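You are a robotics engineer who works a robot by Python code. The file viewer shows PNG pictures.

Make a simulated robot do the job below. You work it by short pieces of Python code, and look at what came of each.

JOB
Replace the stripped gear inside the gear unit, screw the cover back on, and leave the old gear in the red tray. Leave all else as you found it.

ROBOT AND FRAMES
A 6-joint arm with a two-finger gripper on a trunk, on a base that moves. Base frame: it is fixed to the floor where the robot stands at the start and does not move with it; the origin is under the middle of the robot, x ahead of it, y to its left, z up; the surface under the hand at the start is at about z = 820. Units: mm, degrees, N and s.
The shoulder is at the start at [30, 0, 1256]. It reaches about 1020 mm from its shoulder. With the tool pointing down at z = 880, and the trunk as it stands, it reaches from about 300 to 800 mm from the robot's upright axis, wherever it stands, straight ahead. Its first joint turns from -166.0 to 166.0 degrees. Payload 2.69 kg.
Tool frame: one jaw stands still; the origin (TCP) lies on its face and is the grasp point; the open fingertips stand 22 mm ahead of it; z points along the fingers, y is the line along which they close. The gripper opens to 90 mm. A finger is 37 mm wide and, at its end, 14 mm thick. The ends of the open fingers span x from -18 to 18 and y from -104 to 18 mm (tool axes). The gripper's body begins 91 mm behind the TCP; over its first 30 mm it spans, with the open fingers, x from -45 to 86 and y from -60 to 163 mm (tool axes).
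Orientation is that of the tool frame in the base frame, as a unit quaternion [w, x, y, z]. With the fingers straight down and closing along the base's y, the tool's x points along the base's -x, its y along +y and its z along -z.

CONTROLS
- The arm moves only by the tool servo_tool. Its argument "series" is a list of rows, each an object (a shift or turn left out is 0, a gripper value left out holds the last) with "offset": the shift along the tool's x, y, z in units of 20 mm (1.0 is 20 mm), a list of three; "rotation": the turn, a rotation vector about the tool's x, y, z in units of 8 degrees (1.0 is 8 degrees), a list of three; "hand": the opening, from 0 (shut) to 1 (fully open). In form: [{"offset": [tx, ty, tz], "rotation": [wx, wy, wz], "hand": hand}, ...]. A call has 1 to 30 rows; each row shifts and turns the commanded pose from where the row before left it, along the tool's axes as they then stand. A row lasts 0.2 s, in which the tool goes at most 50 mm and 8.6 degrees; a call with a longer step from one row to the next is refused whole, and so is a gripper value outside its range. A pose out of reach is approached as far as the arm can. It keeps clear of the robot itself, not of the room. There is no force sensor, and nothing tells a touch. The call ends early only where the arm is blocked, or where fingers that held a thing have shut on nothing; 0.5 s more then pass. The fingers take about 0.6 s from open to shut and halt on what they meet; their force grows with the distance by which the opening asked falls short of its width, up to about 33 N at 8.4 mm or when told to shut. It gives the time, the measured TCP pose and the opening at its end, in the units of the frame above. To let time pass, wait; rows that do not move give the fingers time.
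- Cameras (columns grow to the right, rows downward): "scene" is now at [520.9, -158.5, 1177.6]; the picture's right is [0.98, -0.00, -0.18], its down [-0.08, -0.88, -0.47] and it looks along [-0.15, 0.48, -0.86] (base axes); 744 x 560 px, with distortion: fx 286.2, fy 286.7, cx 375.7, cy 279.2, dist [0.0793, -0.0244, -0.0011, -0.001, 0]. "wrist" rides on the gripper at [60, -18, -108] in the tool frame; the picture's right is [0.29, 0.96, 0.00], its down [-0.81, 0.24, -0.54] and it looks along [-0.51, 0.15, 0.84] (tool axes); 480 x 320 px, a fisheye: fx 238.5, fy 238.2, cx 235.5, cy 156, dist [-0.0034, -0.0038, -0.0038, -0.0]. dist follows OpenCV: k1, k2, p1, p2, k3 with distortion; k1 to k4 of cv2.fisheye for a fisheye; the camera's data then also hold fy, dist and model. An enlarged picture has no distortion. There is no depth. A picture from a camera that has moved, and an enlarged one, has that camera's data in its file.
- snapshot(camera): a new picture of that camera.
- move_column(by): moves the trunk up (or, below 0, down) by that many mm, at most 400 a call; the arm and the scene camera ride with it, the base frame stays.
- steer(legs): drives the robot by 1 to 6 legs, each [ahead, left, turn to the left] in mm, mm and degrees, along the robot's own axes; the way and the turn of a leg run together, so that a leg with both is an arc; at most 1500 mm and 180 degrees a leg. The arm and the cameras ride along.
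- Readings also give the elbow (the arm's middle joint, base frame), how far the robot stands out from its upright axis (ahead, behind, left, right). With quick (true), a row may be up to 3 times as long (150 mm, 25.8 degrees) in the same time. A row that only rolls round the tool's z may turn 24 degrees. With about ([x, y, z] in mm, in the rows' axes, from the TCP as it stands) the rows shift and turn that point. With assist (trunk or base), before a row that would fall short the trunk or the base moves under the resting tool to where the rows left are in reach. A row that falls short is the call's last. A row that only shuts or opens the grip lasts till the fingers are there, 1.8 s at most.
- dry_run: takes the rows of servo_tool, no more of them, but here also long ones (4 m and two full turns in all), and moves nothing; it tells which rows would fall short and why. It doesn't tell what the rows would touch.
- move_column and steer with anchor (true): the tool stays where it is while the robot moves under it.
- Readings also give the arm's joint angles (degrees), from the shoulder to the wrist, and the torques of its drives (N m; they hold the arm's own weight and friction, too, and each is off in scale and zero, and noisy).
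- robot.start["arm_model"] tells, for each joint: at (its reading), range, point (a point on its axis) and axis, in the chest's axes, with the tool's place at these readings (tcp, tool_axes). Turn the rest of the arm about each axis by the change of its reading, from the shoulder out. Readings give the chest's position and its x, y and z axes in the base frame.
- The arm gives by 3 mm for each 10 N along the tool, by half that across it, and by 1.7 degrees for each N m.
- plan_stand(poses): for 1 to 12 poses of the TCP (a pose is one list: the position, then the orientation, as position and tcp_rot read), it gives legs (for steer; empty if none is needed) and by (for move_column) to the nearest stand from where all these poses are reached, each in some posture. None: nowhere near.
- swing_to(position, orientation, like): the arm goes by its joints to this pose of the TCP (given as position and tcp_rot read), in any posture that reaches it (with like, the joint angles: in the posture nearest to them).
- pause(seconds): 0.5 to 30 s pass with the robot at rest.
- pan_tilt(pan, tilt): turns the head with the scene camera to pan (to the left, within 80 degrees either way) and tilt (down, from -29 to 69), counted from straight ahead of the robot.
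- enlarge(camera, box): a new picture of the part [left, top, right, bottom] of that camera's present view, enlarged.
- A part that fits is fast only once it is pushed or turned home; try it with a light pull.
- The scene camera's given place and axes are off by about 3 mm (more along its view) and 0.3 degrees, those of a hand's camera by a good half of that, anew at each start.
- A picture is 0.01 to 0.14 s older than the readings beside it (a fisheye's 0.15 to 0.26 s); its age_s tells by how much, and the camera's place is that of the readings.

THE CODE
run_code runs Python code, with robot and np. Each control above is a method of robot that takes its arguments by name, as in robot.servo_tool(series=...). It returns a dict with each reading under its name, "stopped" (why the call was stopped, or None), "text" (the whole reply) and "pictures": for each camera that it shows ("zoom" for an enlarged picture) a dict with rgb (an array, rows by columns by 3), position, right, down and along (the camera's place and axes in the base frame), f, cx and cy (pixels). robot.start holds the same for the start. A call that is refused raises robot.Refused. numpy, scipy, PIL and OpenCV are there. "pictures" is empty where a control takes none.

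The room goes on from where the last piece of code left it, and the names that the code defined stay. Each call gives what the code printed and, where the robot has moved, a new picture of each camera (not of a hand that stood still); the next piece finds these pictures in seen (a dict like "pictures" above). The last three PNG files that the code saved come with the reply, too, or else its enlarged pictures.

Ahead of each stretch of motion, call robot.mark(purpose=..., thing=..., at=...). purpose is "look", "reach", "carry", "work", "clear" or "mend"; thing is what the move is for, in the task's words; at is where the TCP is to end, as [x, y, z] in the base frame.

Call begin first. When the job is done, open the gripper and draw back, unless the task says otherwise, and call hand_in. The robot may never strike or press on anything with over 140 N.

Request:
begin()

```text
The code runs in /workdir/runs/start0.
time_s: 0.0
position: [532.5, -313.1, 1078.9]
tcp_rot: [0.0, 0.0, 1.0, 0.0]
finger_gap: 90.0
joint angles: [32.0, 39.0, 0.0, 93.7, 0.1, 47.0, -32.0]
joint torques: [-1.74, -29.28, -0.16, -8.85, -0.03, -0.12, -0.02]
elbow: [273.7, -152.7, 1547.4]
trunk travel left (down, up): [-325.0, 215.0]
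robot x, y, heading: [0.5, 1.4, 0.1]
stands out: [595.0, 270.0, 270.0, 421.0]
chest position: [3.6, -2.1, 1255.2]
chest axes: [[1.0, 0.0, -0.003], [0.0, 1.0, 0.0017], [0.003, -0.0017, 1.0]]
head pan, tilt: [10.2, -28.6]
at 0 s; pictures: scene, wrist
```

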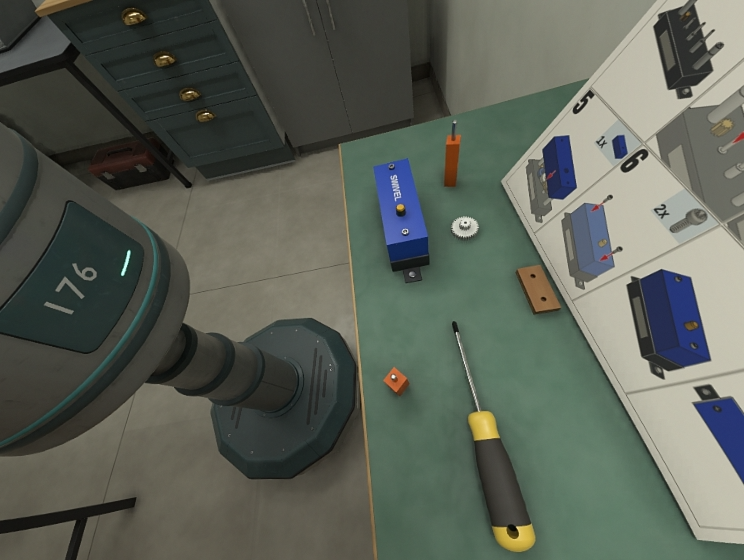

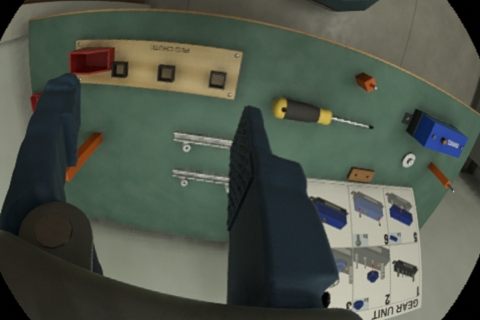

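```python
import json
s=robot.start
for k,v in s.items():
    if k!='pictures': print(k, v)
for c,p in s['pictures'].items():
    print(c,{k:(v if k!='rgb' else v.shape) for k,v in p.items()})
r=robot.enlarge(camera='scene',box=[350,110,510,300])
print(r['text'])
r=robot.enlarge(camera='scene',box=[490,0,744,300])
r=robot.enlarge(camera='scene',box=[540,200,744,560])
```

```text
stopped None
text time_s: 0.0
position: [532.5, -313.1, 1078.9]
tcp_rot: [0.0, 0.0, 1.0, 0.0]
finger_gap: 90.0
joint angles: [32.0, 39.0, 0.0, 93.7, 0.1, 47.0, -32.0]
joint torques: [-1.74, -29.28, -0.16, -8.85, -0.03, -0.12, -0.02]
elbow: [273.7, -152.7, 1547.4]
trunk travel left (down, up): [-325.0, 215.0]
robot x, y, heading: [0.5, 1.4, 0.1]
stands out: [595.0, 270.0, 270.0, 421.0]
chest position: [3.6, -2.1, 1255.2]
chest axes: [[1.0, 0.0, -0.003], [0.0, 1.0, 0.0017], [0.003, -0.0017, 1.0]]
head pan, tilt: [10.2, -28.6]
time_s 0.0
position [532.5, -313.1, 1078.9]
tcp_rot [0.0, 0.0, 1.0, 0.0]
finger_gap 90.0
joint angles [32.0, 39.0, 0.0, 93.7, 0.1, 47.0, -32.0]
joint torques [-1.74, -29.28, -0.16, -8.85, -0.03, -0.12, -0.02]
elbow [273.7, -152.7, 1547.4]
trunk travel left (down, up) [-325.0, 215.0]
robot x, y, heading [0.5, 1.4, 0.1]
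stands out [595.0, 270.0, 270.0, 421.0]
chest position [3.6, -2.1, 1255.2]
chest axes [[1.0, 0.0, -0.003], [0.0, 1.0, 0.0017], [0.003, -0.0017, 1.0]]
head pan, tilt [10.2, -28.6]
arm_model {'at': [32.0, 39.04, 0.0, 93.73, 0.08, 47.03, -32.01], 'range': [[-164.0, 164.0], [-84.0, 118.0], [0.0, 0.0], [2.0, 147.0], [-164.0, 164.0], [-115.0, 115.0], [-172.0, 172.0]], 'point': [[26.7, 1.8, -172.4], [26.2, 2.1, 0.8], [90.9, -38.4, 95.5], [268.0, -149.1, 291.9], [365.5, -210.0, 239.9], [524.5, -309.3, 67.6], [525.0, -309.5, -2.3]], 'axis': [[0.003, -0.0017, -1.0], [0.5299, 0.8481, 0.0002], [0.0, 0.0, 0.0], [0.5299, 0.8481, 0.0002], [0.6246, -0.3901, -0.6766], [0.5307, 0.8476, 0.0012], [0.0064, -0.0026, -1.0]], 'slides': [False, False, False, False, False, False, False], 'tcp': [526.1, -309.9, -170.3], 'tool_axes': [[-1.0, 0.0006, -0.0064], [0.0006, 1.0, -0.0026], [0.0064, -0.0026, -1.0]]}
scene {'position': array([ 520.9, -158.5, 1177.6]), 'right': array([ 9.844e-01, -5.000e-04, -1.760e-01]), 'down': array([-0.0849, -0.8772, -0.4726]), 'along': array([-0.1541,  0.4802, -0.8635]), 'f': 286.2, 'cx': 375.7, 'cy': 279.2, 'fy': 286.7, 'dist': array([ 0.0793, -0.0244, -0.0011, -0.001 ,  0.    ]), 'model': 'radial', 'age_s': 0.118, 'rgb': (560, 744, 3)}
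wrist {'position': array([ 472.3, -333.4, 1189.4]), 'right': array([-0.2882,  0.9576,  0.0017]), 'down': array([0.8081, 0.2423, 0.5369]), 'along': array([ 0.5137,  0.156 , -0.8437]), 'f': 238.5, 'cx': 235.5, 'cy': 156.0, 'fy': 238.2, 'dist': array([-0.0034, -0.0038, -0.0038, -0.    ]), 'model': 'fisheye', 'age_s': 0.209, 'rgb': (320, 480, 3)}
3.05 times; it has an f, cx and cy of its own
at 0 s; pictures: 002_zoom.png, 003_zoom.png, 004_zoom.png
```

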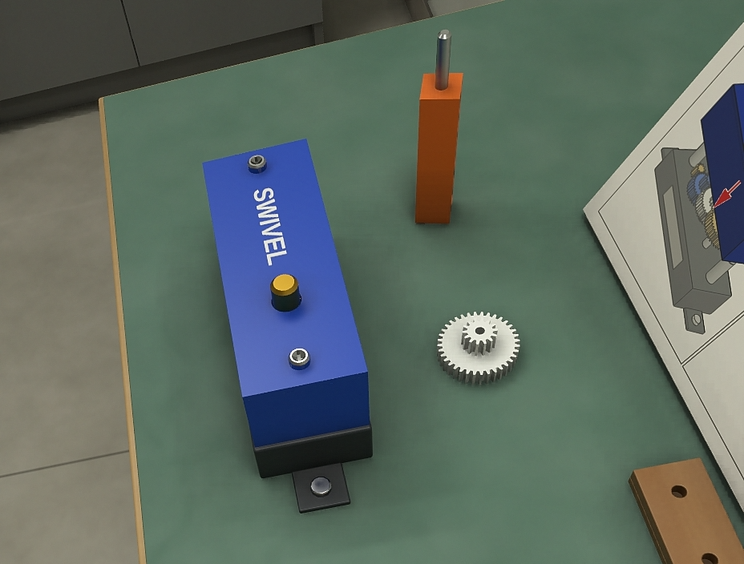

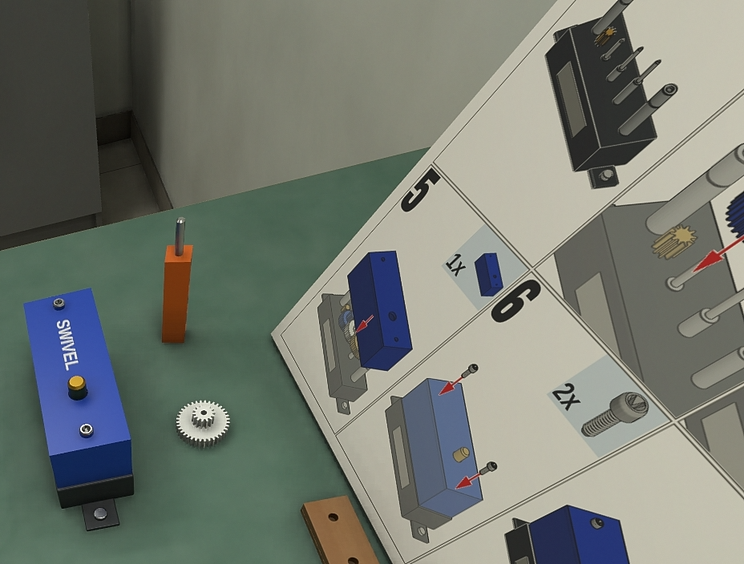

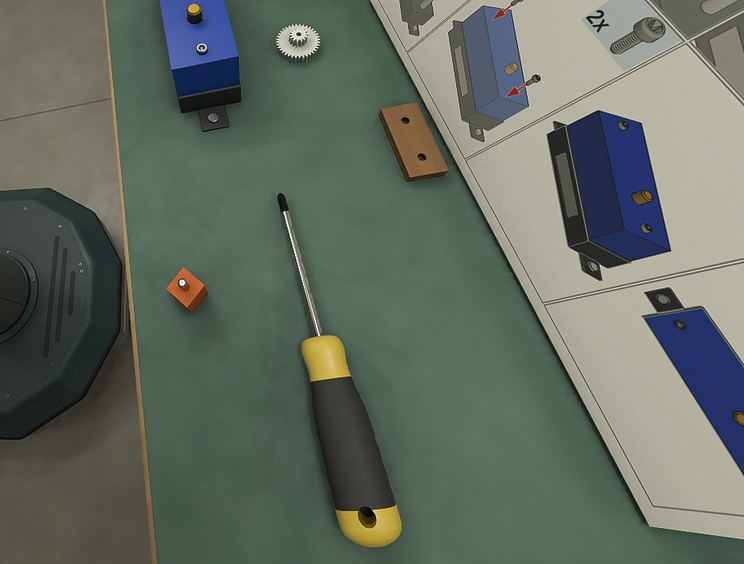

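```python
from PIL import Image
import cv2
P0=robot.start['pictures']
robot.mark(purpose='look',thing='instruction sheet',at=[532.5,-313.1,1078.9])
r=robot.pan_tilt(pan=-48,tilt=-10)
print(r['text'])
r=robot.snapshot(camera='scene'); S1=r['pictures']['scene']
print({k:(v if k!='rgb' else v.shape) for k,v in S1.items()})
```

```text
time_s: 1.7
position: [532.7, -313.3, 1079.4]
tcp_rot: [0.0, 0.0, 1.0, 0.001]
finger_gap: 90.0
joint angles: [32.0, 39.1, 0.0, 93.6, 0.1, 47.2, -32.0]
joint torques: [-1.72, -29.08, 0.33, -8.73, -0.14, -0.1, -0.2]
elbow: [273.7, -152.7, 1547.4]
trunk travel left (down, up): [-325.0, 215.0]
robot x, y, heading: [0.5, 1.4, 0.1]
stands out: [623.0, 270.0, 270.0, 421.0]
chest position: [3.6, -2.1, 1255.2]
chest axes: [[1.0, 0.0, -0.003], [0.0, 1.0, 0.0017], [0.003, -0.0017, 1.0]]
head pan, tilt: [-48.0, -10.0]
{'position': array([ 595.7, -183.6, 1187.7]), 'right': array([ 0.6691, -0.0017,  0.7432]), 'down': array([ 0.1287, -0.9846, -0.1182]), 'along': array([ 0.732 ,  0.1747, -0.6586]), 'f': 286.2, 'cx': 375.7, 'cy': 279.2, 'fy': 286.7, 'dist': array([ 0.0793, -0.0244, -0.0011, -0.001 ,  0.    ]), 'model': 'radial', 'age_s': 0.096, 'rgb': (560, 744, 3)}
at 2 s; pictures: scene, wrist
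```

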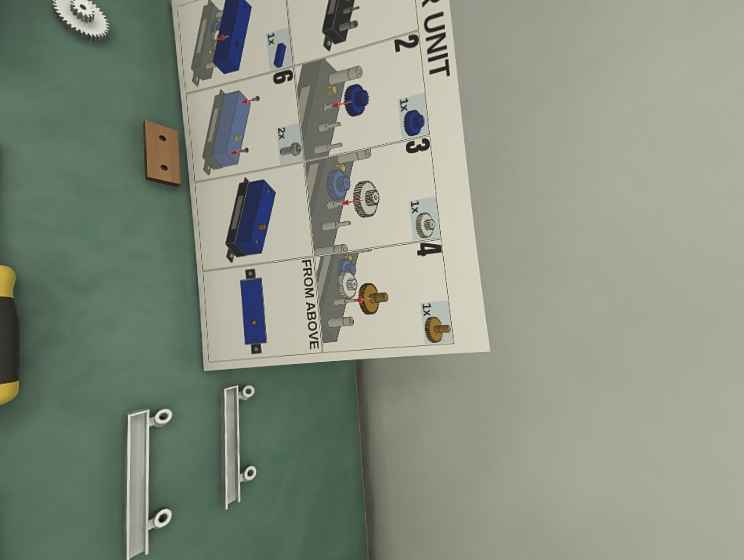

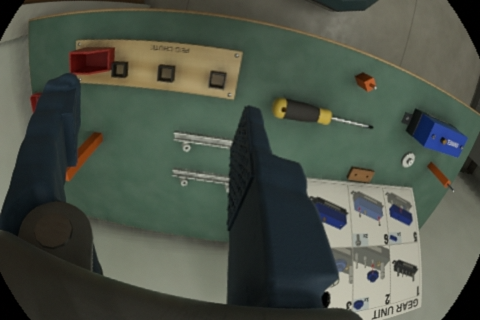

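```python
def zoom(cam,box,name=None,rot=0):
    r=robot.enlarge(camera=cam,box=[int(b) for b in box]); p=r['pictures']['zoom']
    if name:
        Image.fromarray(np.rot90(p['rgb'],rot).copy()).save(name)
    return p
zoom('scene',[280,30,460,170],'a.png',1)
zoom('scene',[290,130,470,360],'b.png',1)
zoom('scene',[160,0,340,200],'c.png',1)
```

```text
at 2 s; pictures: a.png, b.png, c.png
```

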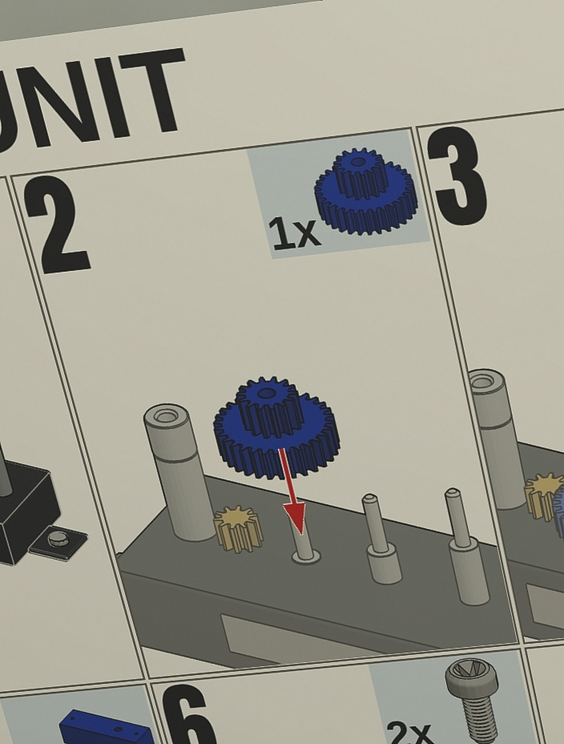

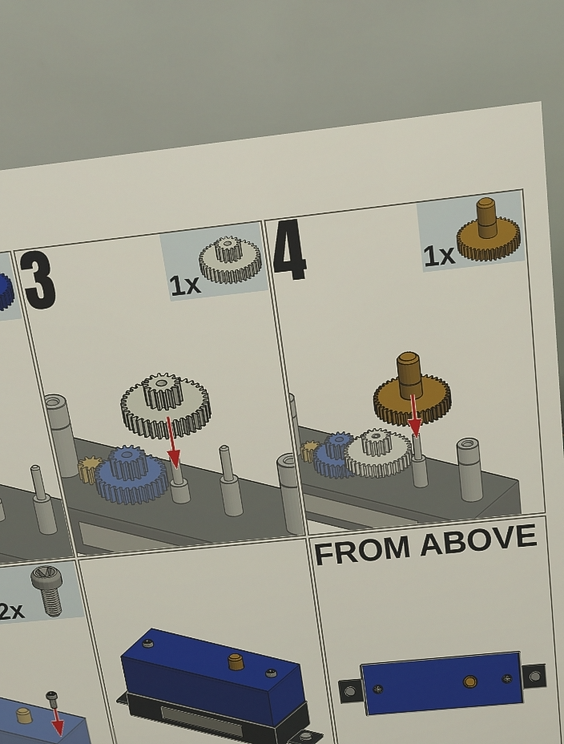

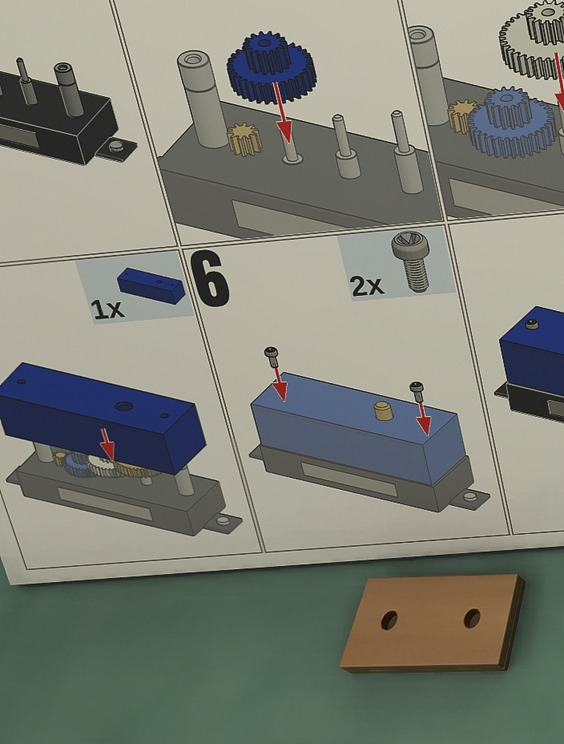

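```python
robot.mark(purpose='look',thing='red tray',at=[532.5,-313.1,1078.9])
r=robot.pan_tilt(pan=0,tilt=35)
r=robot.snapshot(camera='scene'); S2=r['pictures']['scene']
print({k:(v if k!='rgb' else v.shape) for k,v in S2.items()})
zoom('wrist',[10,20,170,200],'a.png')
```

```text
{'position': array([ 532.9, -255. , 1155.9]), 'right': array([ 1.e+00, -6.e-04, -8.e-04]), 'down': array([ 0.    , -0.8198,  0.5726]), 'along': array([-0.001 , -0.5726, -0.8198]), 'f': 286.2, 'cx': 375.7, 'cy': 279.2, 'fy': 286.7, 'dist': array([ 0.0793, -0.0244, -0.0011, -0.001 ,  0.    ]), 'model': 'radial', 'age_s': 0.12, 'rgb': (560, 744, 3)}
at 3 s; pictures: scene, wrist, a.png
```

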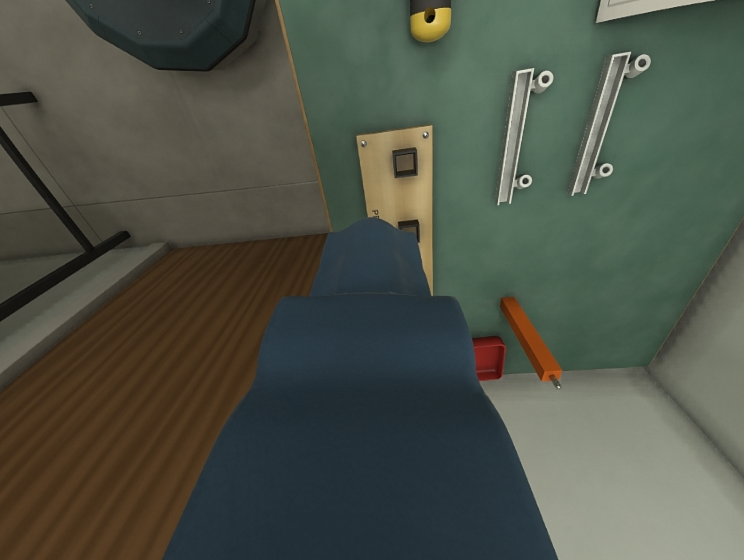

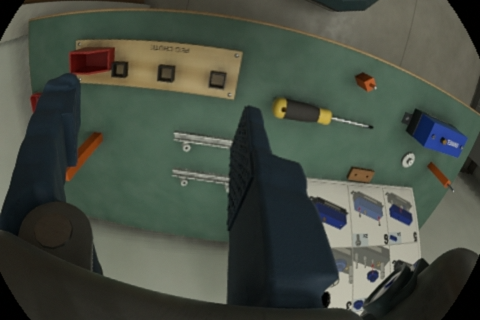

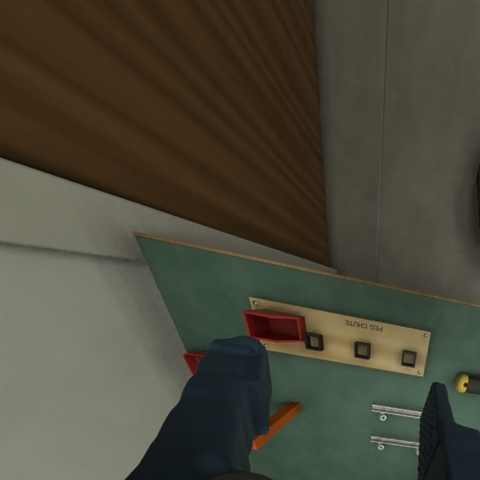

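```python
from scipy.spatial.transform import Rotation as Rot
np.set_printoptions(precision=2,suppress=True,linewidth=160)
def Kof(p): return np.array([[p['f'],0,p['cx']],[0,p.get('fy',p['f']),p['cy']],[0,0,1.]])
def Rof(p):
    R=np.array([p['right'],p['down'],p['along']],float).T
    u,_,vt=np.linalg.svd(R); return u@vt
def ray(p,u,v):
    pt=np.array([[[u,v]]],float); m=p.get('model')
    if m=='fisheye': n=cv2.fisheye.undistortPoints(pt,Kof(p),np.array(p['dist'],float))[0,0]
    elif m=='radial': n=cv2.undistortPointsIter(pt,Kof(p),np.array(p['dist'],float),None,None,(3,100,1e-9))[0,0]
    else: n=np.array([(u-p['cx'])/p['f'],(v-p['cy'])/p.get('fy',p['f'])])
    d=Rof(p)@np.array([n[0],n[1],1.]); return np.array(p['position'],float),d/np.linalg.norm(d)
def onz(p,u,v,z):
    o,d=ray(p,u,v); return o+d*(z-o[2])/d[2]
def proj(p,P):
    P=np.atleast_2d(np.array(P,float)); c=(P-np.array(p['position']))@Rof(p); m=p.get('model')
    if m=='fisheye': uv=cv2.fisheye.projectPoints(c[:,None,:],np.zeros(3),np.zeros(3),Kof(p),np.array(p['dist'],float))[0][:,0]
    elif m=='radial': uv=cv2.projectPoints(c,np.zeros(3),np.zeros(3),Kof(p),np.array(p['dist'],float))[0][:,0]
    else: uv=np.c_[p['f']*c[:,0]/c[:,2]+p['cx'],p.get('fy',p['f'])*c[:,1]/c[:,2]+p['cy']]
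    return uv if len(uv)>1 else uv[0]
def tri(*obs):
    A=np.zeros((3,3));b=np.zeros(3);rs=[ray(*o) for o in obs]
    for o,d in rs:
        M=np.eye(3)-np.outer(d,d);A+=M;b+=M@o
    X=np.linalg.solve(A,b)
    return X,np.array([np.linalg.norm(np.cross(X-o,d)) for o,d in rs])
S0=P0['scene'];W0=P0['wrist']
print('block hole1',tri((S0,533,276),(S1,163,138)))
print('block hole2',tri((S0,543,298.5),(S1,163.5,167.5)))
print('gear top',tri((S0,466,222.5),(S1,73,11),(W0,410,161)))
print('shaft top',tri((S0,400.5,207.5),(W0,446,142)))
print('post top',tri((S0,454.5,121),(W0,453,190)))
print('post2 top',tri((S0,393.5,377),(W0,376,88)))
print('handle hole',tri((S0,513,531),(S2,430,17),(W0,284,110)))
for n,uv,z in [('tip',(454,321),825),('handle end',(518,551),835),('handle front',(481,412),832),('post base',(450,186),820),('tab',(414,281),820),('corner',(340,144),820),('edge',(375,558),820),('sheet c1',(502,182),820),('sheet c2',(697,540),820)]:
    print(n,onz(S0,*uv,z))
print('tray',onz(S2,504,340,835),onz(S2,503,379,835), 'post3',onz(S2,508,300,820))
print('sheet top corner',tri((S1,490,351),(S1,490,351.1),(W0,300,300)))
```

```text
block hole1 (array([658.24,  19.1 , 830.12]), array([0.64, 0.64]))
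block hole2 (array([661.44, -12.27, 829.77]), array([1.09, 1.09]))
gear top (array([586.75,  97.19, 844.44]), array([5.94, 4.43, 1.88]))
shaft top (array([502.79,  96.13, 900.36]), array([0.63, 0.63]))
post top (array([583.6, 219.6, 916.3]), array([0.71, 0.71]))
post2 top (array([ 485.2 , -104.55,  872.52]), array([0.31, 0.31]))
handle hole (array([ 576.61, -221.91,  846.82]), array([0.44, 1.36, 1.45]))
tip [557.33 -31.52 825.  ]
handle end [ 579.57 -236.04  835.  ]
handle front [ 569.96 -133.61  832.  ]
post base [580.22 201.16 820.  ]
tab [511.64  32.19 820.  ]
corner [385.95 350.05 820.  ]
edge [ 456.51 -250.33  820.  ]
sheet c1 [657.8  193.62 820.  ]
sheet c2 [ 721.65 -226.11  820.  ]
tray [ 734.63 -595.89  835.  ] [ 756.47 -693.12  835.  ] post3 [ 728.97 -527.34  820.  ]
sheet top corner (array([ 700.94, -193.11, 1126.56]), array([19.38, 19.38, 38.76]))
at 3 s; pictures: none, as the robot has not moved
```

```python
robot.mark(purpose='look',thing='gear unit',at=[532.5,-313.1,1078.9])
r=robot.pan_tilt(pan=0,tilt=-20)
r=robot.snapshot(camera='scene'); S3=r['pictures']['scene']
print({k:(v if k!='rgb' else v.shape) for k,v in S3.items()})
def zoomat(cam,P,half=62,name=None,pic=None):
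    p=pic or robot.snapshot(camera=cam)['pictures'][cam]
    u,v=proj(p,P); h,w=p['rgb'].shape[:2]; hh=half*h/w if cam=='scene' else half
    u=np.clip(u,half,w-half); v=np.clip(v,hh,h-hh)
    return zoom(cam,[u-half,v-hh,u+half,v+hh],name)
Z1=zoomat('scene',[503,110,885],50,'a.png',S3)
Z2=zoomat('scene',[558,-45,828],40,'b.png',S3)
Z3=zoomat('scene',[575,-180,835],90,'c.png',S3)
print({k:(v if k!='rgb' else v.shape) for k,v in Z1.items()})
```

```text
{'position': array([ 533. , -169.5, 1168.2]), 'right': array([ 1., -0., -0.]), 'down': array([-0.  , -0.94, -0.34]), 'along': array([-0.  ,  0.34, -0.94]), 'f': 286.2, 'cx': 375.7, 'cy': 279.2, 'fy': 286.7, 'dist': array([ 0.08, -0.02, -0.  , -0.  ,  0.  ]), 'model': 'radial', 'age_s': 0.125, 'rgb': (560, 744, 3)}
{'position': array([ 533. , -169.5, 1168.2]), 'right': array([ 1., -0., -0.]), 'down': array([-0.  , -0.94, -0.34]), 'along': array([-0.  ,  0.34, -0.94]), 'f': 2158.0, 'cx': 554.7, 'cy': 1262.9, 'age_s': 0.125, 'rgb': (564, 744, 3)}
at 5 s; pictures: scene, wrist, a.png, b.png, c.png
```

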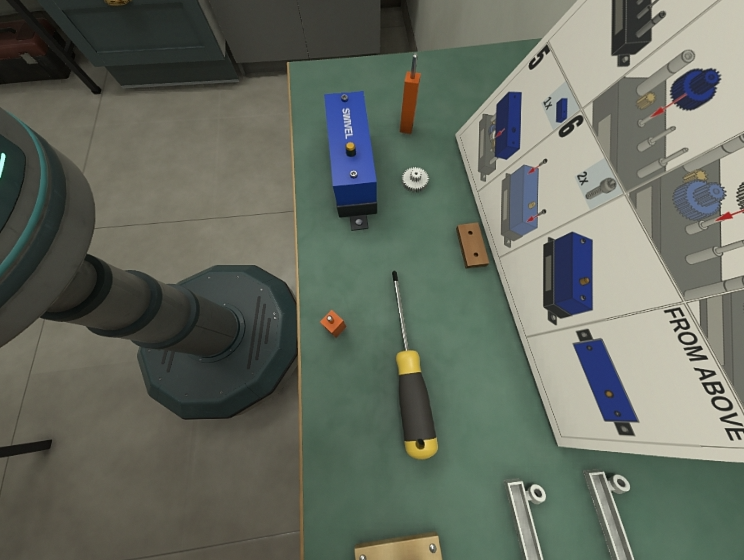

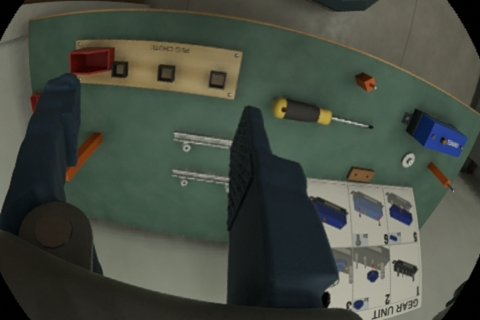

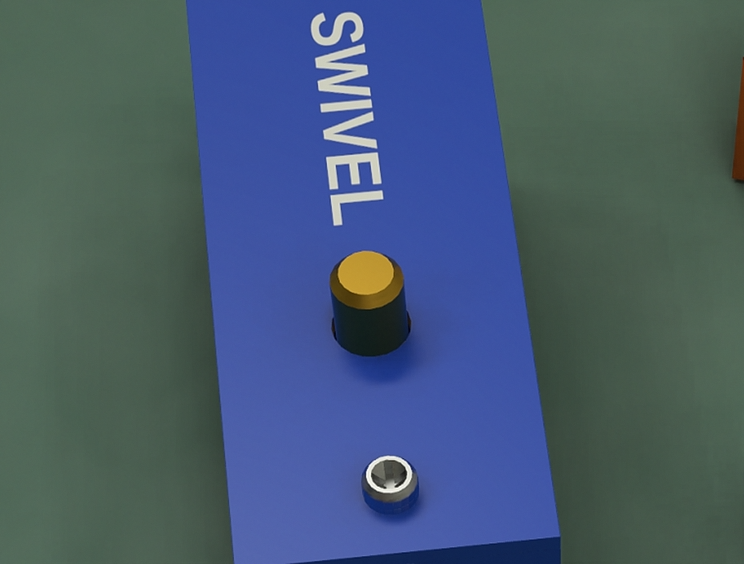

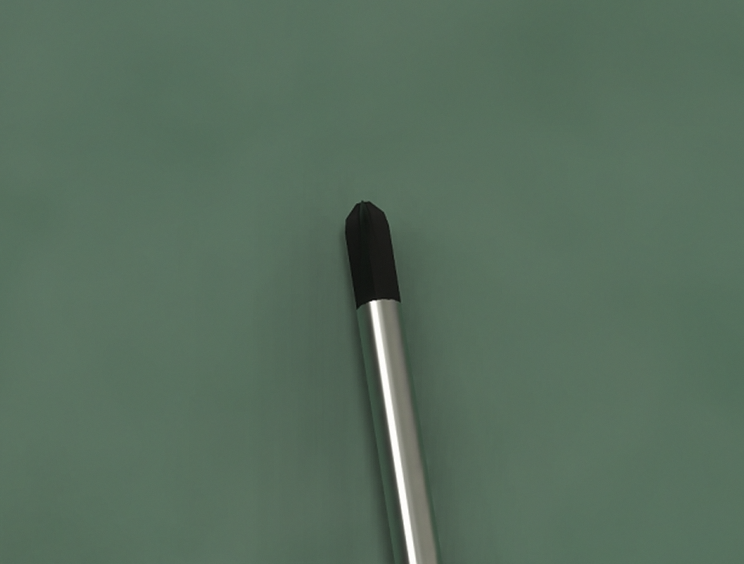

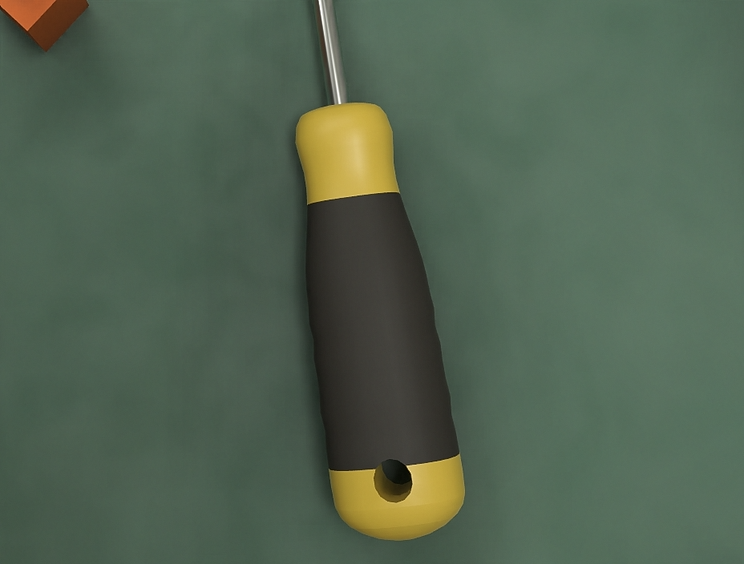

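```python
Z4=zoomat('scene',[503,115,862],100,'a.png',S3)
Z5=zoomat('scene',[585,100,828],35,'b.png',S3)
Wn=robot.snapshot(camera='wrist')['pictures']['wrist']
im=Image.fromarray(np.clip((Wn['rgb']/255.)**0.55*255,0,255).astype(np.uint8)).resize((1200,800),Image.LANCZOS); im.save('c.png')
```

```text
at 5 s; pictures: a.png, b.png, c.png
```

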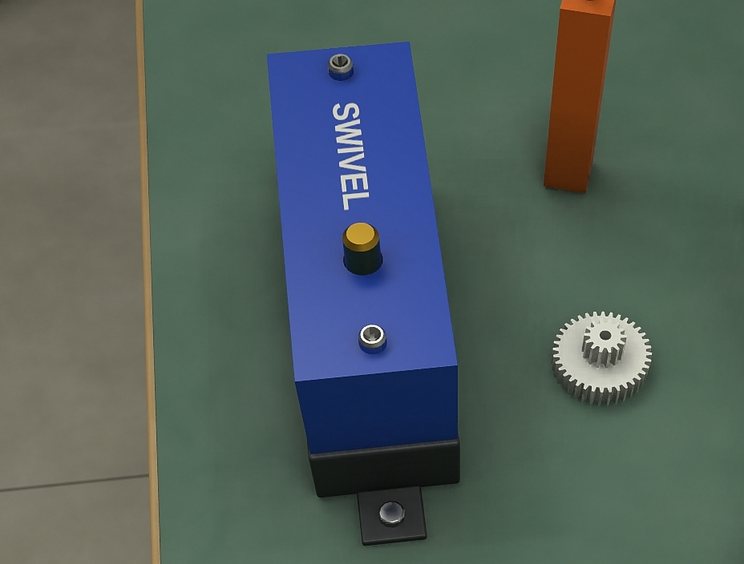

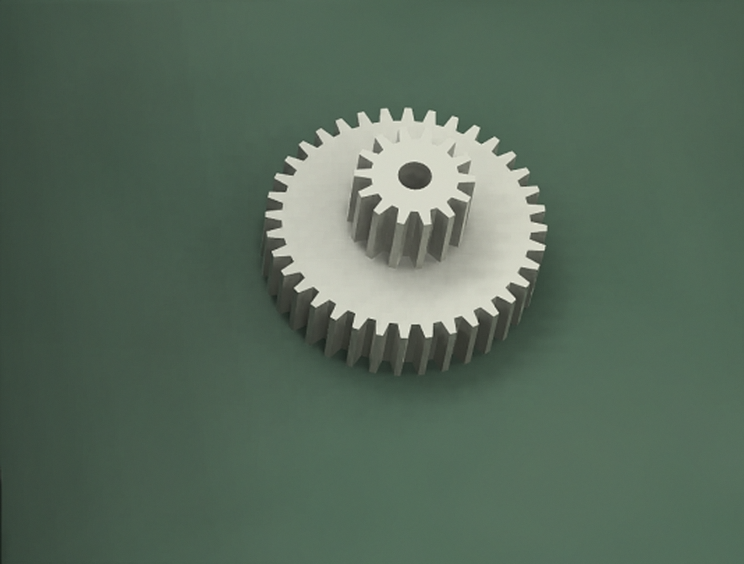

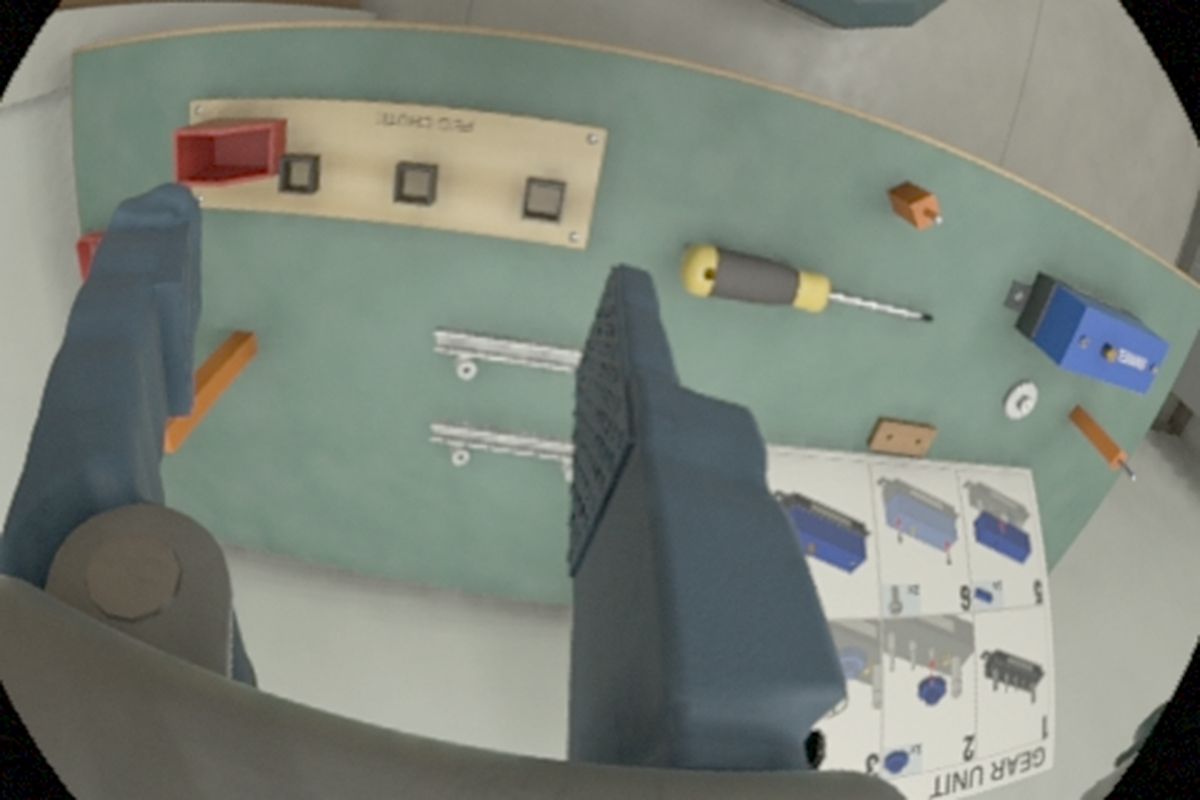

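```python
def q2R(q): return Rot.from_quat([q[1],q[2],q[3],q[0]]).as_matrix()
def R2q(R):
    q=Rot.from_matrix(R).as_quat(); return [float(q[3]),float(q[0]),float(q[1]),float(q[2])]
st=robot.snapshot(camera='wrist'); print(st.keys()); print(st['text'])
def intool(p,pos,R):
    q=dict(p); q['position']=R.T@(np.array(p['position'])-pos)
    for k in('right','down','along'): q[k]=R.T@np.array(p[k])
    return q
pos=np.array([532.7,-313.3,1079.4]);R=q2R([0,0,1,0.0005])
Wt=intool(Wn,pos,R); print(Wt['position'],Wt['right'],Wt['along'])
def onplane(p,u,v,ax,val):
    o,d=ray(p,u,v); return o+d*(val-o[ax])/d[ax]
for uv in [(612,268),(622,266),(628,350),(633,440),(572,572),(570,520),(573,380),(590,320),(570,750),(662,560)]:
    print('fixed pad',uv,onplane(Wt,uv[0]/2.5-.3,uv[1]/2.5-.3,1,0))
for x in (15,20,25,30): print('pivot',onplane(Wt,52.5,230.5,0,x))
for x in (0,5,10,18): print('mov tip',onplane(Wt,198/2.5,200/2.5,0,x),onplane(Wt,190/2.5,412/2.5,0,x))
print('unit')
for n,uv in [('bl',(318,497)),('br',(459,482))]: print(n,onz(Z4,*uv,820))
for z in (884,887,890):
    c=[onz(Z4,*uv,z) for uv in [(295,381),(457,365),(410,42),(267,54)]]
    print(z,np.array(c).round(1).tolist())
print('screws',onz(Z4,372,333,892),onz(Z4,340,63,892),'shaft',onz(Z4,360,233,901))
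print('gear',onz(Z5,415,175,838),onz(Z5,264,217,828),onz(Z5,547,227,828),onz(Z5,398,374,820),onz(Z5,403,337,828),onz(Z5,354,172,838),onz(Z5,475,179,838))
```

```text
dict_keys(['stopped', 'text', 'taken', 'pictures'])
taken
[  60.1   -20.29 -110.52] [ 0.29  0.96 -0.  ] [-0.51  0.16  0.84]
fixed pad (612, 268) [12.61  0.   26.04]
fixed pad (622, 266) [18.29  0.   12.87]
fixed pad (628, 350) [ 15.93   0.   -21.81]
fixed pad (633, 440) [ 14.08   0.   -44.67]
fixed pad (572, 572) [-17.35   0.   -43.05]
fixed pad (570, 520) [-19.91   0.   -27.63]
fixed pad (573, 380) [-21.92   0.    27.86]
fixed pad (590, 320) [-5.85  0.   33.46]
fixed pad (570, 750) [-16.26   0.   -77.09]
fixed pad (662, 560) [ 18.41   0.   -70.45]
pivot [ 15.   -48.68 -85.9 ]
pivot [ 20.   -45.53 -88.63]
pivot [ 25.   -42.38 -91.36]
pivot [ 30.   -39.24 -94.09]
mov tip [   0.   -120.33   37.96] [ -0.   -66.18 -46.91]
mov tip [   5.   -112.01   25.61] [  5.   -62.36 -52.2 ]
mov tip [  10.   -103.69   13.26] [ 10.   -58.54 -57.49]
mov tip [ 18.   -90.37  -6.51] [ 18.   -52.43 -65.96]
unit
bl [481.83  50.45 820.  ]
br [534.48  56.9  820.  ]
884 [[482.1, 52.7, 884.0], [533.7, 58.9, 884.0], [516.6, 202.7, 884.0], [464.6, 196.7, 884.0]]
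887 [[482.6, 50.4, 887.0], [533.7, 56.5, 887.0], [516.8, 198.8, 887.0], [465.3, 192.9, 887.0]]
890 [[483.1, 48.0, 890.0], [533.6, 54.0, 890.0], [517.0, 194.9, 890.0], [466.1, 189.0, 890.0]]
screws [506.86  64.74 892.  ] [492.55 182.   892.  ] shaft [502.89  96.19 901.  ]
gear [589.67 109.38 838.  ] [570.58 110.86 828.  ] [608.82 109.15 828.  ] [588.83  91.36 820.  ] [588.49  91.27 828.  ] [581.62 109.88 838.  ] [597.57 108.72 838.  ]
at 5 s; pictures: none, as the robot has not moved
```

```python
import time
np.set_printoptions(precision=4,suppress=True,linewidth=160)
for p in (W0,Wn,seen['wrist']): print(p['position'],p['right'],p['along'])
np.set_printoptions(precision=2,suppress=True,linewidth=160)
# handle outline
im=Z3['rgb'].astype(float); g=(im[...,1]-im[...,0])
mask=(g<10)
rows=[]
for v in range(110,540,15):
    xs=np.where(mask[v,250:520])[0]+250
    if len(xs)>5:
        a=onz(Z3,xs.min()-.5,v,836);b=onz(Z3,xs.max()+.5,v,836); print(v,(a+b)/2,np.linalg.norm(a-b).round(1))
print(onz(Z3,399,541,836), onz(Z2,364,201,830),onz(Z2,364,201,823),onz(Z2,364,201,836))
print(tri((Z2,364,201),(W0,372.8,127)))
print('sock',tri((S2,404,162),(W0,217.5,80)),'board',tri((S2,432,126),(W0,234,98.5)))
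print('rail',tri((S2,546,78),(S1,163,416),(S3,538,493)),tri((S2,643,63),(S1,248,391),(S3,622,482)))
print('sheet',tri((S1,286,75),(S3,578,122)),tri((S1,205,370),(S3,558,447),(S2,597,22)),tri((S1,362,95),(S3,709,81)))
```

```text
[ 472.3 -333.4 1189.4] [-0.2882  0.9576  0.0017] [ 0.5137  0.156  -0.8437]
[ 472.6 -333.7 1189.9] [-0.2882  0.9576  0.003 ] [ 0.5128  0.1569 -0.844 ]
[ 472.6 -333.7 1189.9] [-0.2882  0.9576  0.003 ] [ 0.5128  0.1569 -0.844 ]
110 [ 569.3  -134.68  836.  ] 20.3
125 [ 568.2  -138.62  836.  ] 25.9
140 [ 568.31 -142.52  836.  ] 26.8
155 [ 568.57 -146.4   836.  ] 25.9
170 [ 568.68 -150.24  836.  ] 26.3
185 [ 569.06 -154.05  836.  ] 26.8
200 [ 570.23 -157.83  836.  ] 26.1
215 [ 570.99 -161.58  836.  ] 26.8
230 [ 570.83 -165.29  836.  ] 29.3
245 [ 571.85 -168.98  836.  ] 29.4
260 [ 572.21 -172.64  836.  ] 30.9
275 [ 572.43 -176.26  836.  ] 32.1
290 [ 572.92 -179.86  836.  ] 32.2
305 [ 572.88 -183.43  836.  ] 33.8
320 [ 573.1  -186.97  836.  ] 33.5
335 [ 573.83 -190.49  836.  ] 33.6
350 [ 574.81 -193.97  836.  ] 32.7
365 [ 575.02 -197.43  836.  ] 32.8
380 [ 575.48 -200.86  836.  ] 32.9
395 [ 575.93 -204.27  836.  ] 33.1
410 [ 576.01 -207.65  836.  ] 32.9
425 [ 576.59 -211.    836.  ] 32.8
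440 [ 577.28 -214.32  836.  ] 32.9
455 [ 577.36 -217.62  836.  ] 33.8
470 [ 578.04 -220.9   836.  ] 33.4
485 [ 578.24 -224.15  836.  ] 33.0
500 [ 578.31 -227.37  836.  ] 31.9
515 [ 578.01 -230.58  836.  ] 28.7
530 [ 577.35 -233.75  836.  ] 19.8
[ 578.07 -236.07  836.  ] [556.21 -33.25 830.  ] [556.69 -30.43 823.  ] [555.8  -35.67 836.  ]
(array([558.12, -28.2 , 816.4 ]), array([1.06, 1.06]))
sock (array([ 564.88, -331.71,  829.66]), array([2.41, 2.41])) board (array([ 591.  , -298.85,  821.02]), array([0.9, 0.9]))
rail (array([ 685.54, -261.62,  833.65]), array([0.53, 0.32, 0.41])) (array([ 765.96, -252.43,  831.91]), array([0.6 , 0.75, 1.33]))
sheet (array([726.96,  69.33, 950.33]), array([0.87, 0.87])) (array([ 719.8 , -225.08,  822.47]), array([0.68, 0.67, 0.68])) (array([ 768.54,   35.64, 1014.83]), array([0.7, 0.7]))
at 5 s; pictures: none, as the robot has not moved
```

```python
from scipy.spatial.transform import Slerp
class C: pass
cmd=C(); cmd.p=np.array([532.6,-313.2,1079.1]); cmd.R=q2R([0,0,1,0]); cmd.h=1.0; cmd.last=None
def rv(v): return Rot.from_rotvec(np.radians(np.array(v,float))).as_matrix()
def Rz(a): return rv([0,0,a])
RD=q2R([0,0,1,0])
def down(yaw): return Rz(yaw)@RD
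def ang(A,B): return np.degrees(Rot.from_matrix(A.T@B).as_rotvec())
def mkrows(poses,p=None,R=None):
    p=cmd.p if p is None else p; R=cmd.R if R is None else R; rows=[]
    for P in poses:
        row={'offset':(R.T@(P[0]-p)/20).tolist(),'rotation':(ang(R,P[1])/8).tolist()}
        if len(P)>2 and P[2] is not None: row['hand']=float(P[2])
        rows.append(row); p,R=np.array(P[0],float),P[1]
    return rows
def path(way,step=35,astep=7.5,hand=None,ease=True,blend=25,start=None):
    """way: list of (pos,R); rounded corners, eased ends"""
    pts=[start or (cmd.p,cmd.R)]+[(np.array(w[0],float),w[1]) for w in way]
    L=[max(np.linalg.norm(b[0]-a[0])/step,np.linalg.norm(ang(a[1],b[1]))/astep,1e-3) for a,b in zip(pts,pts[1:])]
    S=np.r_[0,np.cumsum(L)];T=S[-1]
    sl=Slerp(S,Rot.from_matrix([q[1] for q in pts])); PP=np.array([q[0] for q in pts])
    lin=lambda s:np.array([np.interp(s,S,PP[:,i]) for i in range(3)])
    n=int(np.ceil(T+(1.0 if ease and T>1.5 else 0)-1e-6)); w=np.ones(n)
    if ease and T>1.5: w[0]=w[-1]=0.5
    ss=np.minimum(np.cumsum(w)/w.sum()*T,T); out=[]
    for s in ss:
        b=min(blend/step,s,T-s)
        out.append([np.mean([lin(t) for t in np.linspace(s-b,s+b,9)],0),sl(s).as_matrix(),None])
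    if hand is not None: out[0][2]=hand
    return out
def meas(r=None):
    r=r or cmd.last; return np.array(r['position']),q2R(r['tcp_rot'])
def run(poses,quiet=False,**kw):
    n=len(poses);k=int(np.ceil(n/30));m=int(np.ceil(n/k))
    for i in range(0,n,m):
        ch=poses[i:i+m]
        r=robot.servo_tool(series=mkrows(ch),**kw); cmd.last=r
        cmd.p,cmd.R=np.array(ch[-1][0],float),ch[-1][1]
        for c in ch:
            if len(c)>2 and c[2] is not None: cmd.h=c[2]
        if r['stopped']:
            print('STOPPED',r['text']); raise RuntimeError(r['stopped'])
    p,R=meas(r)
    if not quiet: print('t',r['time_s'],'pos',p,'err',p-cmd.p,'aerr',ang(cmd.R,R),'gap',r['finger_gap'],'q',r['joint angles'],'tau',r['joint torques'])
    return r
def dry(poses):
    k=int(np.ceil(len(poses)/30)); ps=poses[k-1::k]
    if ps[-1] is not poses[-1]: ps=ps[:29]+[poses[-1]]
    r=robot.dry_run(series=mkrows(ps)); print(r['text']); return r
dd=np.array([556.0-578.6,-33+230,0]);dd/=np.linalg.norm(dd); yawD=np.degrees(np.arctan2(dd[1],dd[0]));print(dd,yawD)
def Rtilt(th,yaw=yawD):
    d=np.array([np.cos(np.radians(yaw)),np.sin(np.radians(yaw)),0]);t=np.radians(th);up=np.array([0,0,1.])
    z=d*np.cos(t)-up*np.sin(t);x=d*np.sin(t)+up*np.cos(t);return np.c_[x,np.cross(z,x),z]
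G=np.array([577.0,-214,836.5])
for th in (30,40):
    R=Rtilt(th); g=G-R@np.array([0,-22,12]); pre=g-R[:,2]*40+[0,0,35]
    print(g,pre); r=dry(path([(pre,R),(g,R)]))
print(r.keys())
```

```text
[-0.11  0.99  0.  ] 96.54440840667625
[ 600.04 -221.82  842.5 ] [ 603.99 -256.23  897.5 ]
would fall short: row 14 (row 14: the arm is stretched; short by 4.0 mm and 2.0 degrees; the last pose is in reach with the trunk moved by -50.0 mm; with assist the robot looks for a place from which the rows are in reach)
[ 599.9  -220.63  844.21] [ 603.4  -251.07  904.92]
every row is in reach
dict_keys(['stopped', 'text', 'every row is in reach', 'pictures'])
at 5 s; pictures: scene, wrist
```

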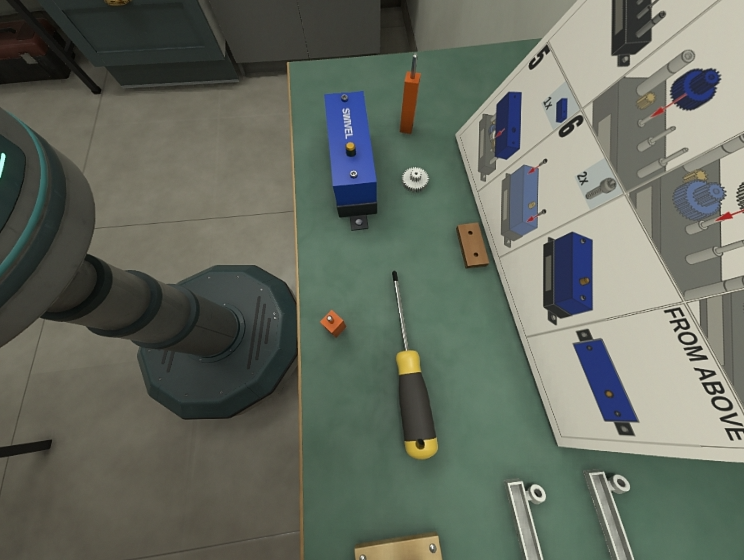

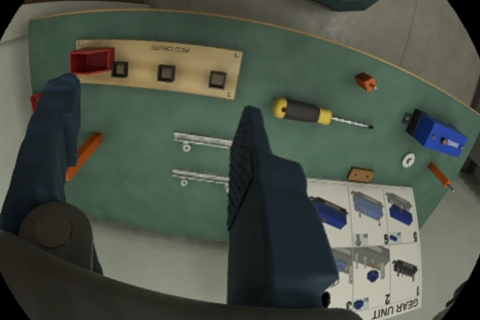

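```python
R=Rtilt(40); pre=np.array([603,-252,915.])
robot.mark(purpose='reach',thing='screwdriver',at=pre.tolist())
r=run(path([(pre,R)],hand=0.52))
print(r['text'])
p,Rm=meas(r)
for c in r['pictures']:
    t=intool(r['pictures'][c],p,Rm); print(c,t['position'],t['along'])
```

```text
t 8.7 pos [ 602.4 -250.7  918. ] err [-0.6  1.3  3. ] aerr [-0.06  0.3   0.07] gap 46.6 q [36.2, 82.6, 0.0, 44.8, 34.6, 91.2, 35.7] tau [-1.86, -36.47, 0.18, -9.28, 0.63, 0.94, -0.09]
time_s: 8.7
position: [602.4, -250.7, 918.0]
tcp_rot: [-0.317, 0.603, 0.675, 0.283]
finger_gap: 46.6
joint angles: [36.2, 82.6, 0.0, 44.8, 34.6, 91.2, 35.7]
joint torques: [-1.86, -36.47, 0.18, -9.28, 0.63, 0.94, -0.09]
elbow: [357.5, -241.1, 1267.5]
joints allow a turn about the tool's z of: [130.0, -200.0]
trunk travel left (down, up): [-325.0, 215.0]
robot x, y, heading: [0.5, 1.4, 0.1]
stands out: [774.0, 270.0, 270.0, 498.0]
chest position: [4.5, -2.7, 1255.7]
chest axes: [[1.0, 0.0, -0.0036], [0.0, 1.0, 0.0022], [0.0036, -0.0022, 1.0]]
head pan, tilt: [0.0, -20.1]
at 9 s; pictures: scene, wrist
```

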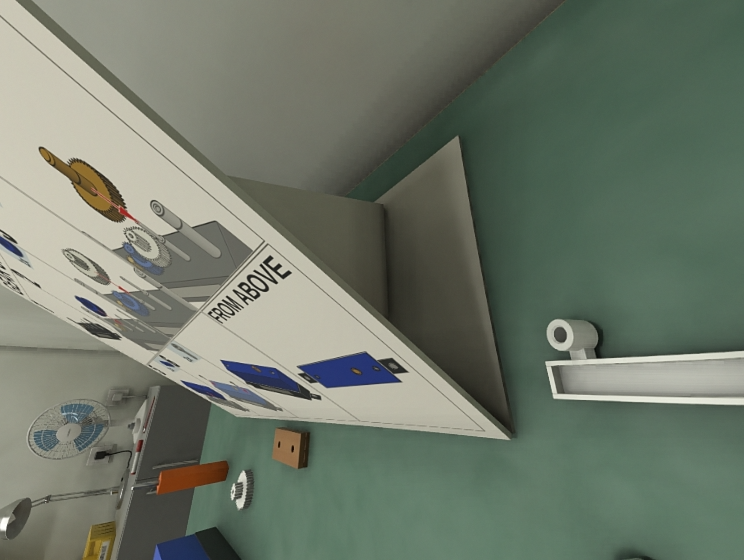

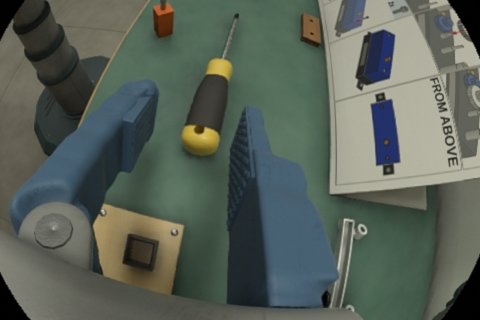

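```python
robot.mark(purpose='look',thing='screwdriver',at=pre.tolist())
S4=seen['scene'];W4=seen['wrist']
r=robot.pan_tilt(pan=0,tilt=14); cmd.last=r
def snap(c): return robot.snapshot(camera=c)['pictures'][c]
p,Rm=meas(r); print(p,r['head pan, tilt'])
S5=snap('scene');W5=snap('wrist')
for q in (S5,W5):
    t=intool(q,p,Rm); print(t['position'],t['right'],t['along'])
def gam(p,name,g=0.6,scale=1):
    im=Image.fromarray(np.clip((p['rgb']/255.)**g*255,0,255).astype(np.uint8))
    im.resize((int(im.width*scale),int(im.height*scale)),Image.LANCZOS).save(name)
ZW=zoom('wrist',[100,60,280,240]); gam(ZW,'a.png',0.7,2)
print({k:(v if k!='rgb' else v.shape) for k,v in ZW.items()})
```

```text
[ 602.5 -250.8  917.9] [0.0, 14.0]
[ -0.56  91.98 -69.08] [-1.  0.  0.] [ 0.   -0.24  0.97]
[  60.35  -19.56 -109.56] [0.29 0.96 0.  ] [-0.51  0.15  0.84]
{'position': array([ 587.9, -298.4, 1034.3]), 'right': array([0.93, 0.29, 0.22]), 'down': array([ 0.34, -0.9 , -0.28]), 'along': array([ 0.12,  0.34, -0.93]), 'f': 530.8, 'cx': 368.5, 'cy': 257.7, 'age_s': 0.224, 'rgb': (480, 480, 3)}
at 10 s; pictures: scene, wrist, a.png
```

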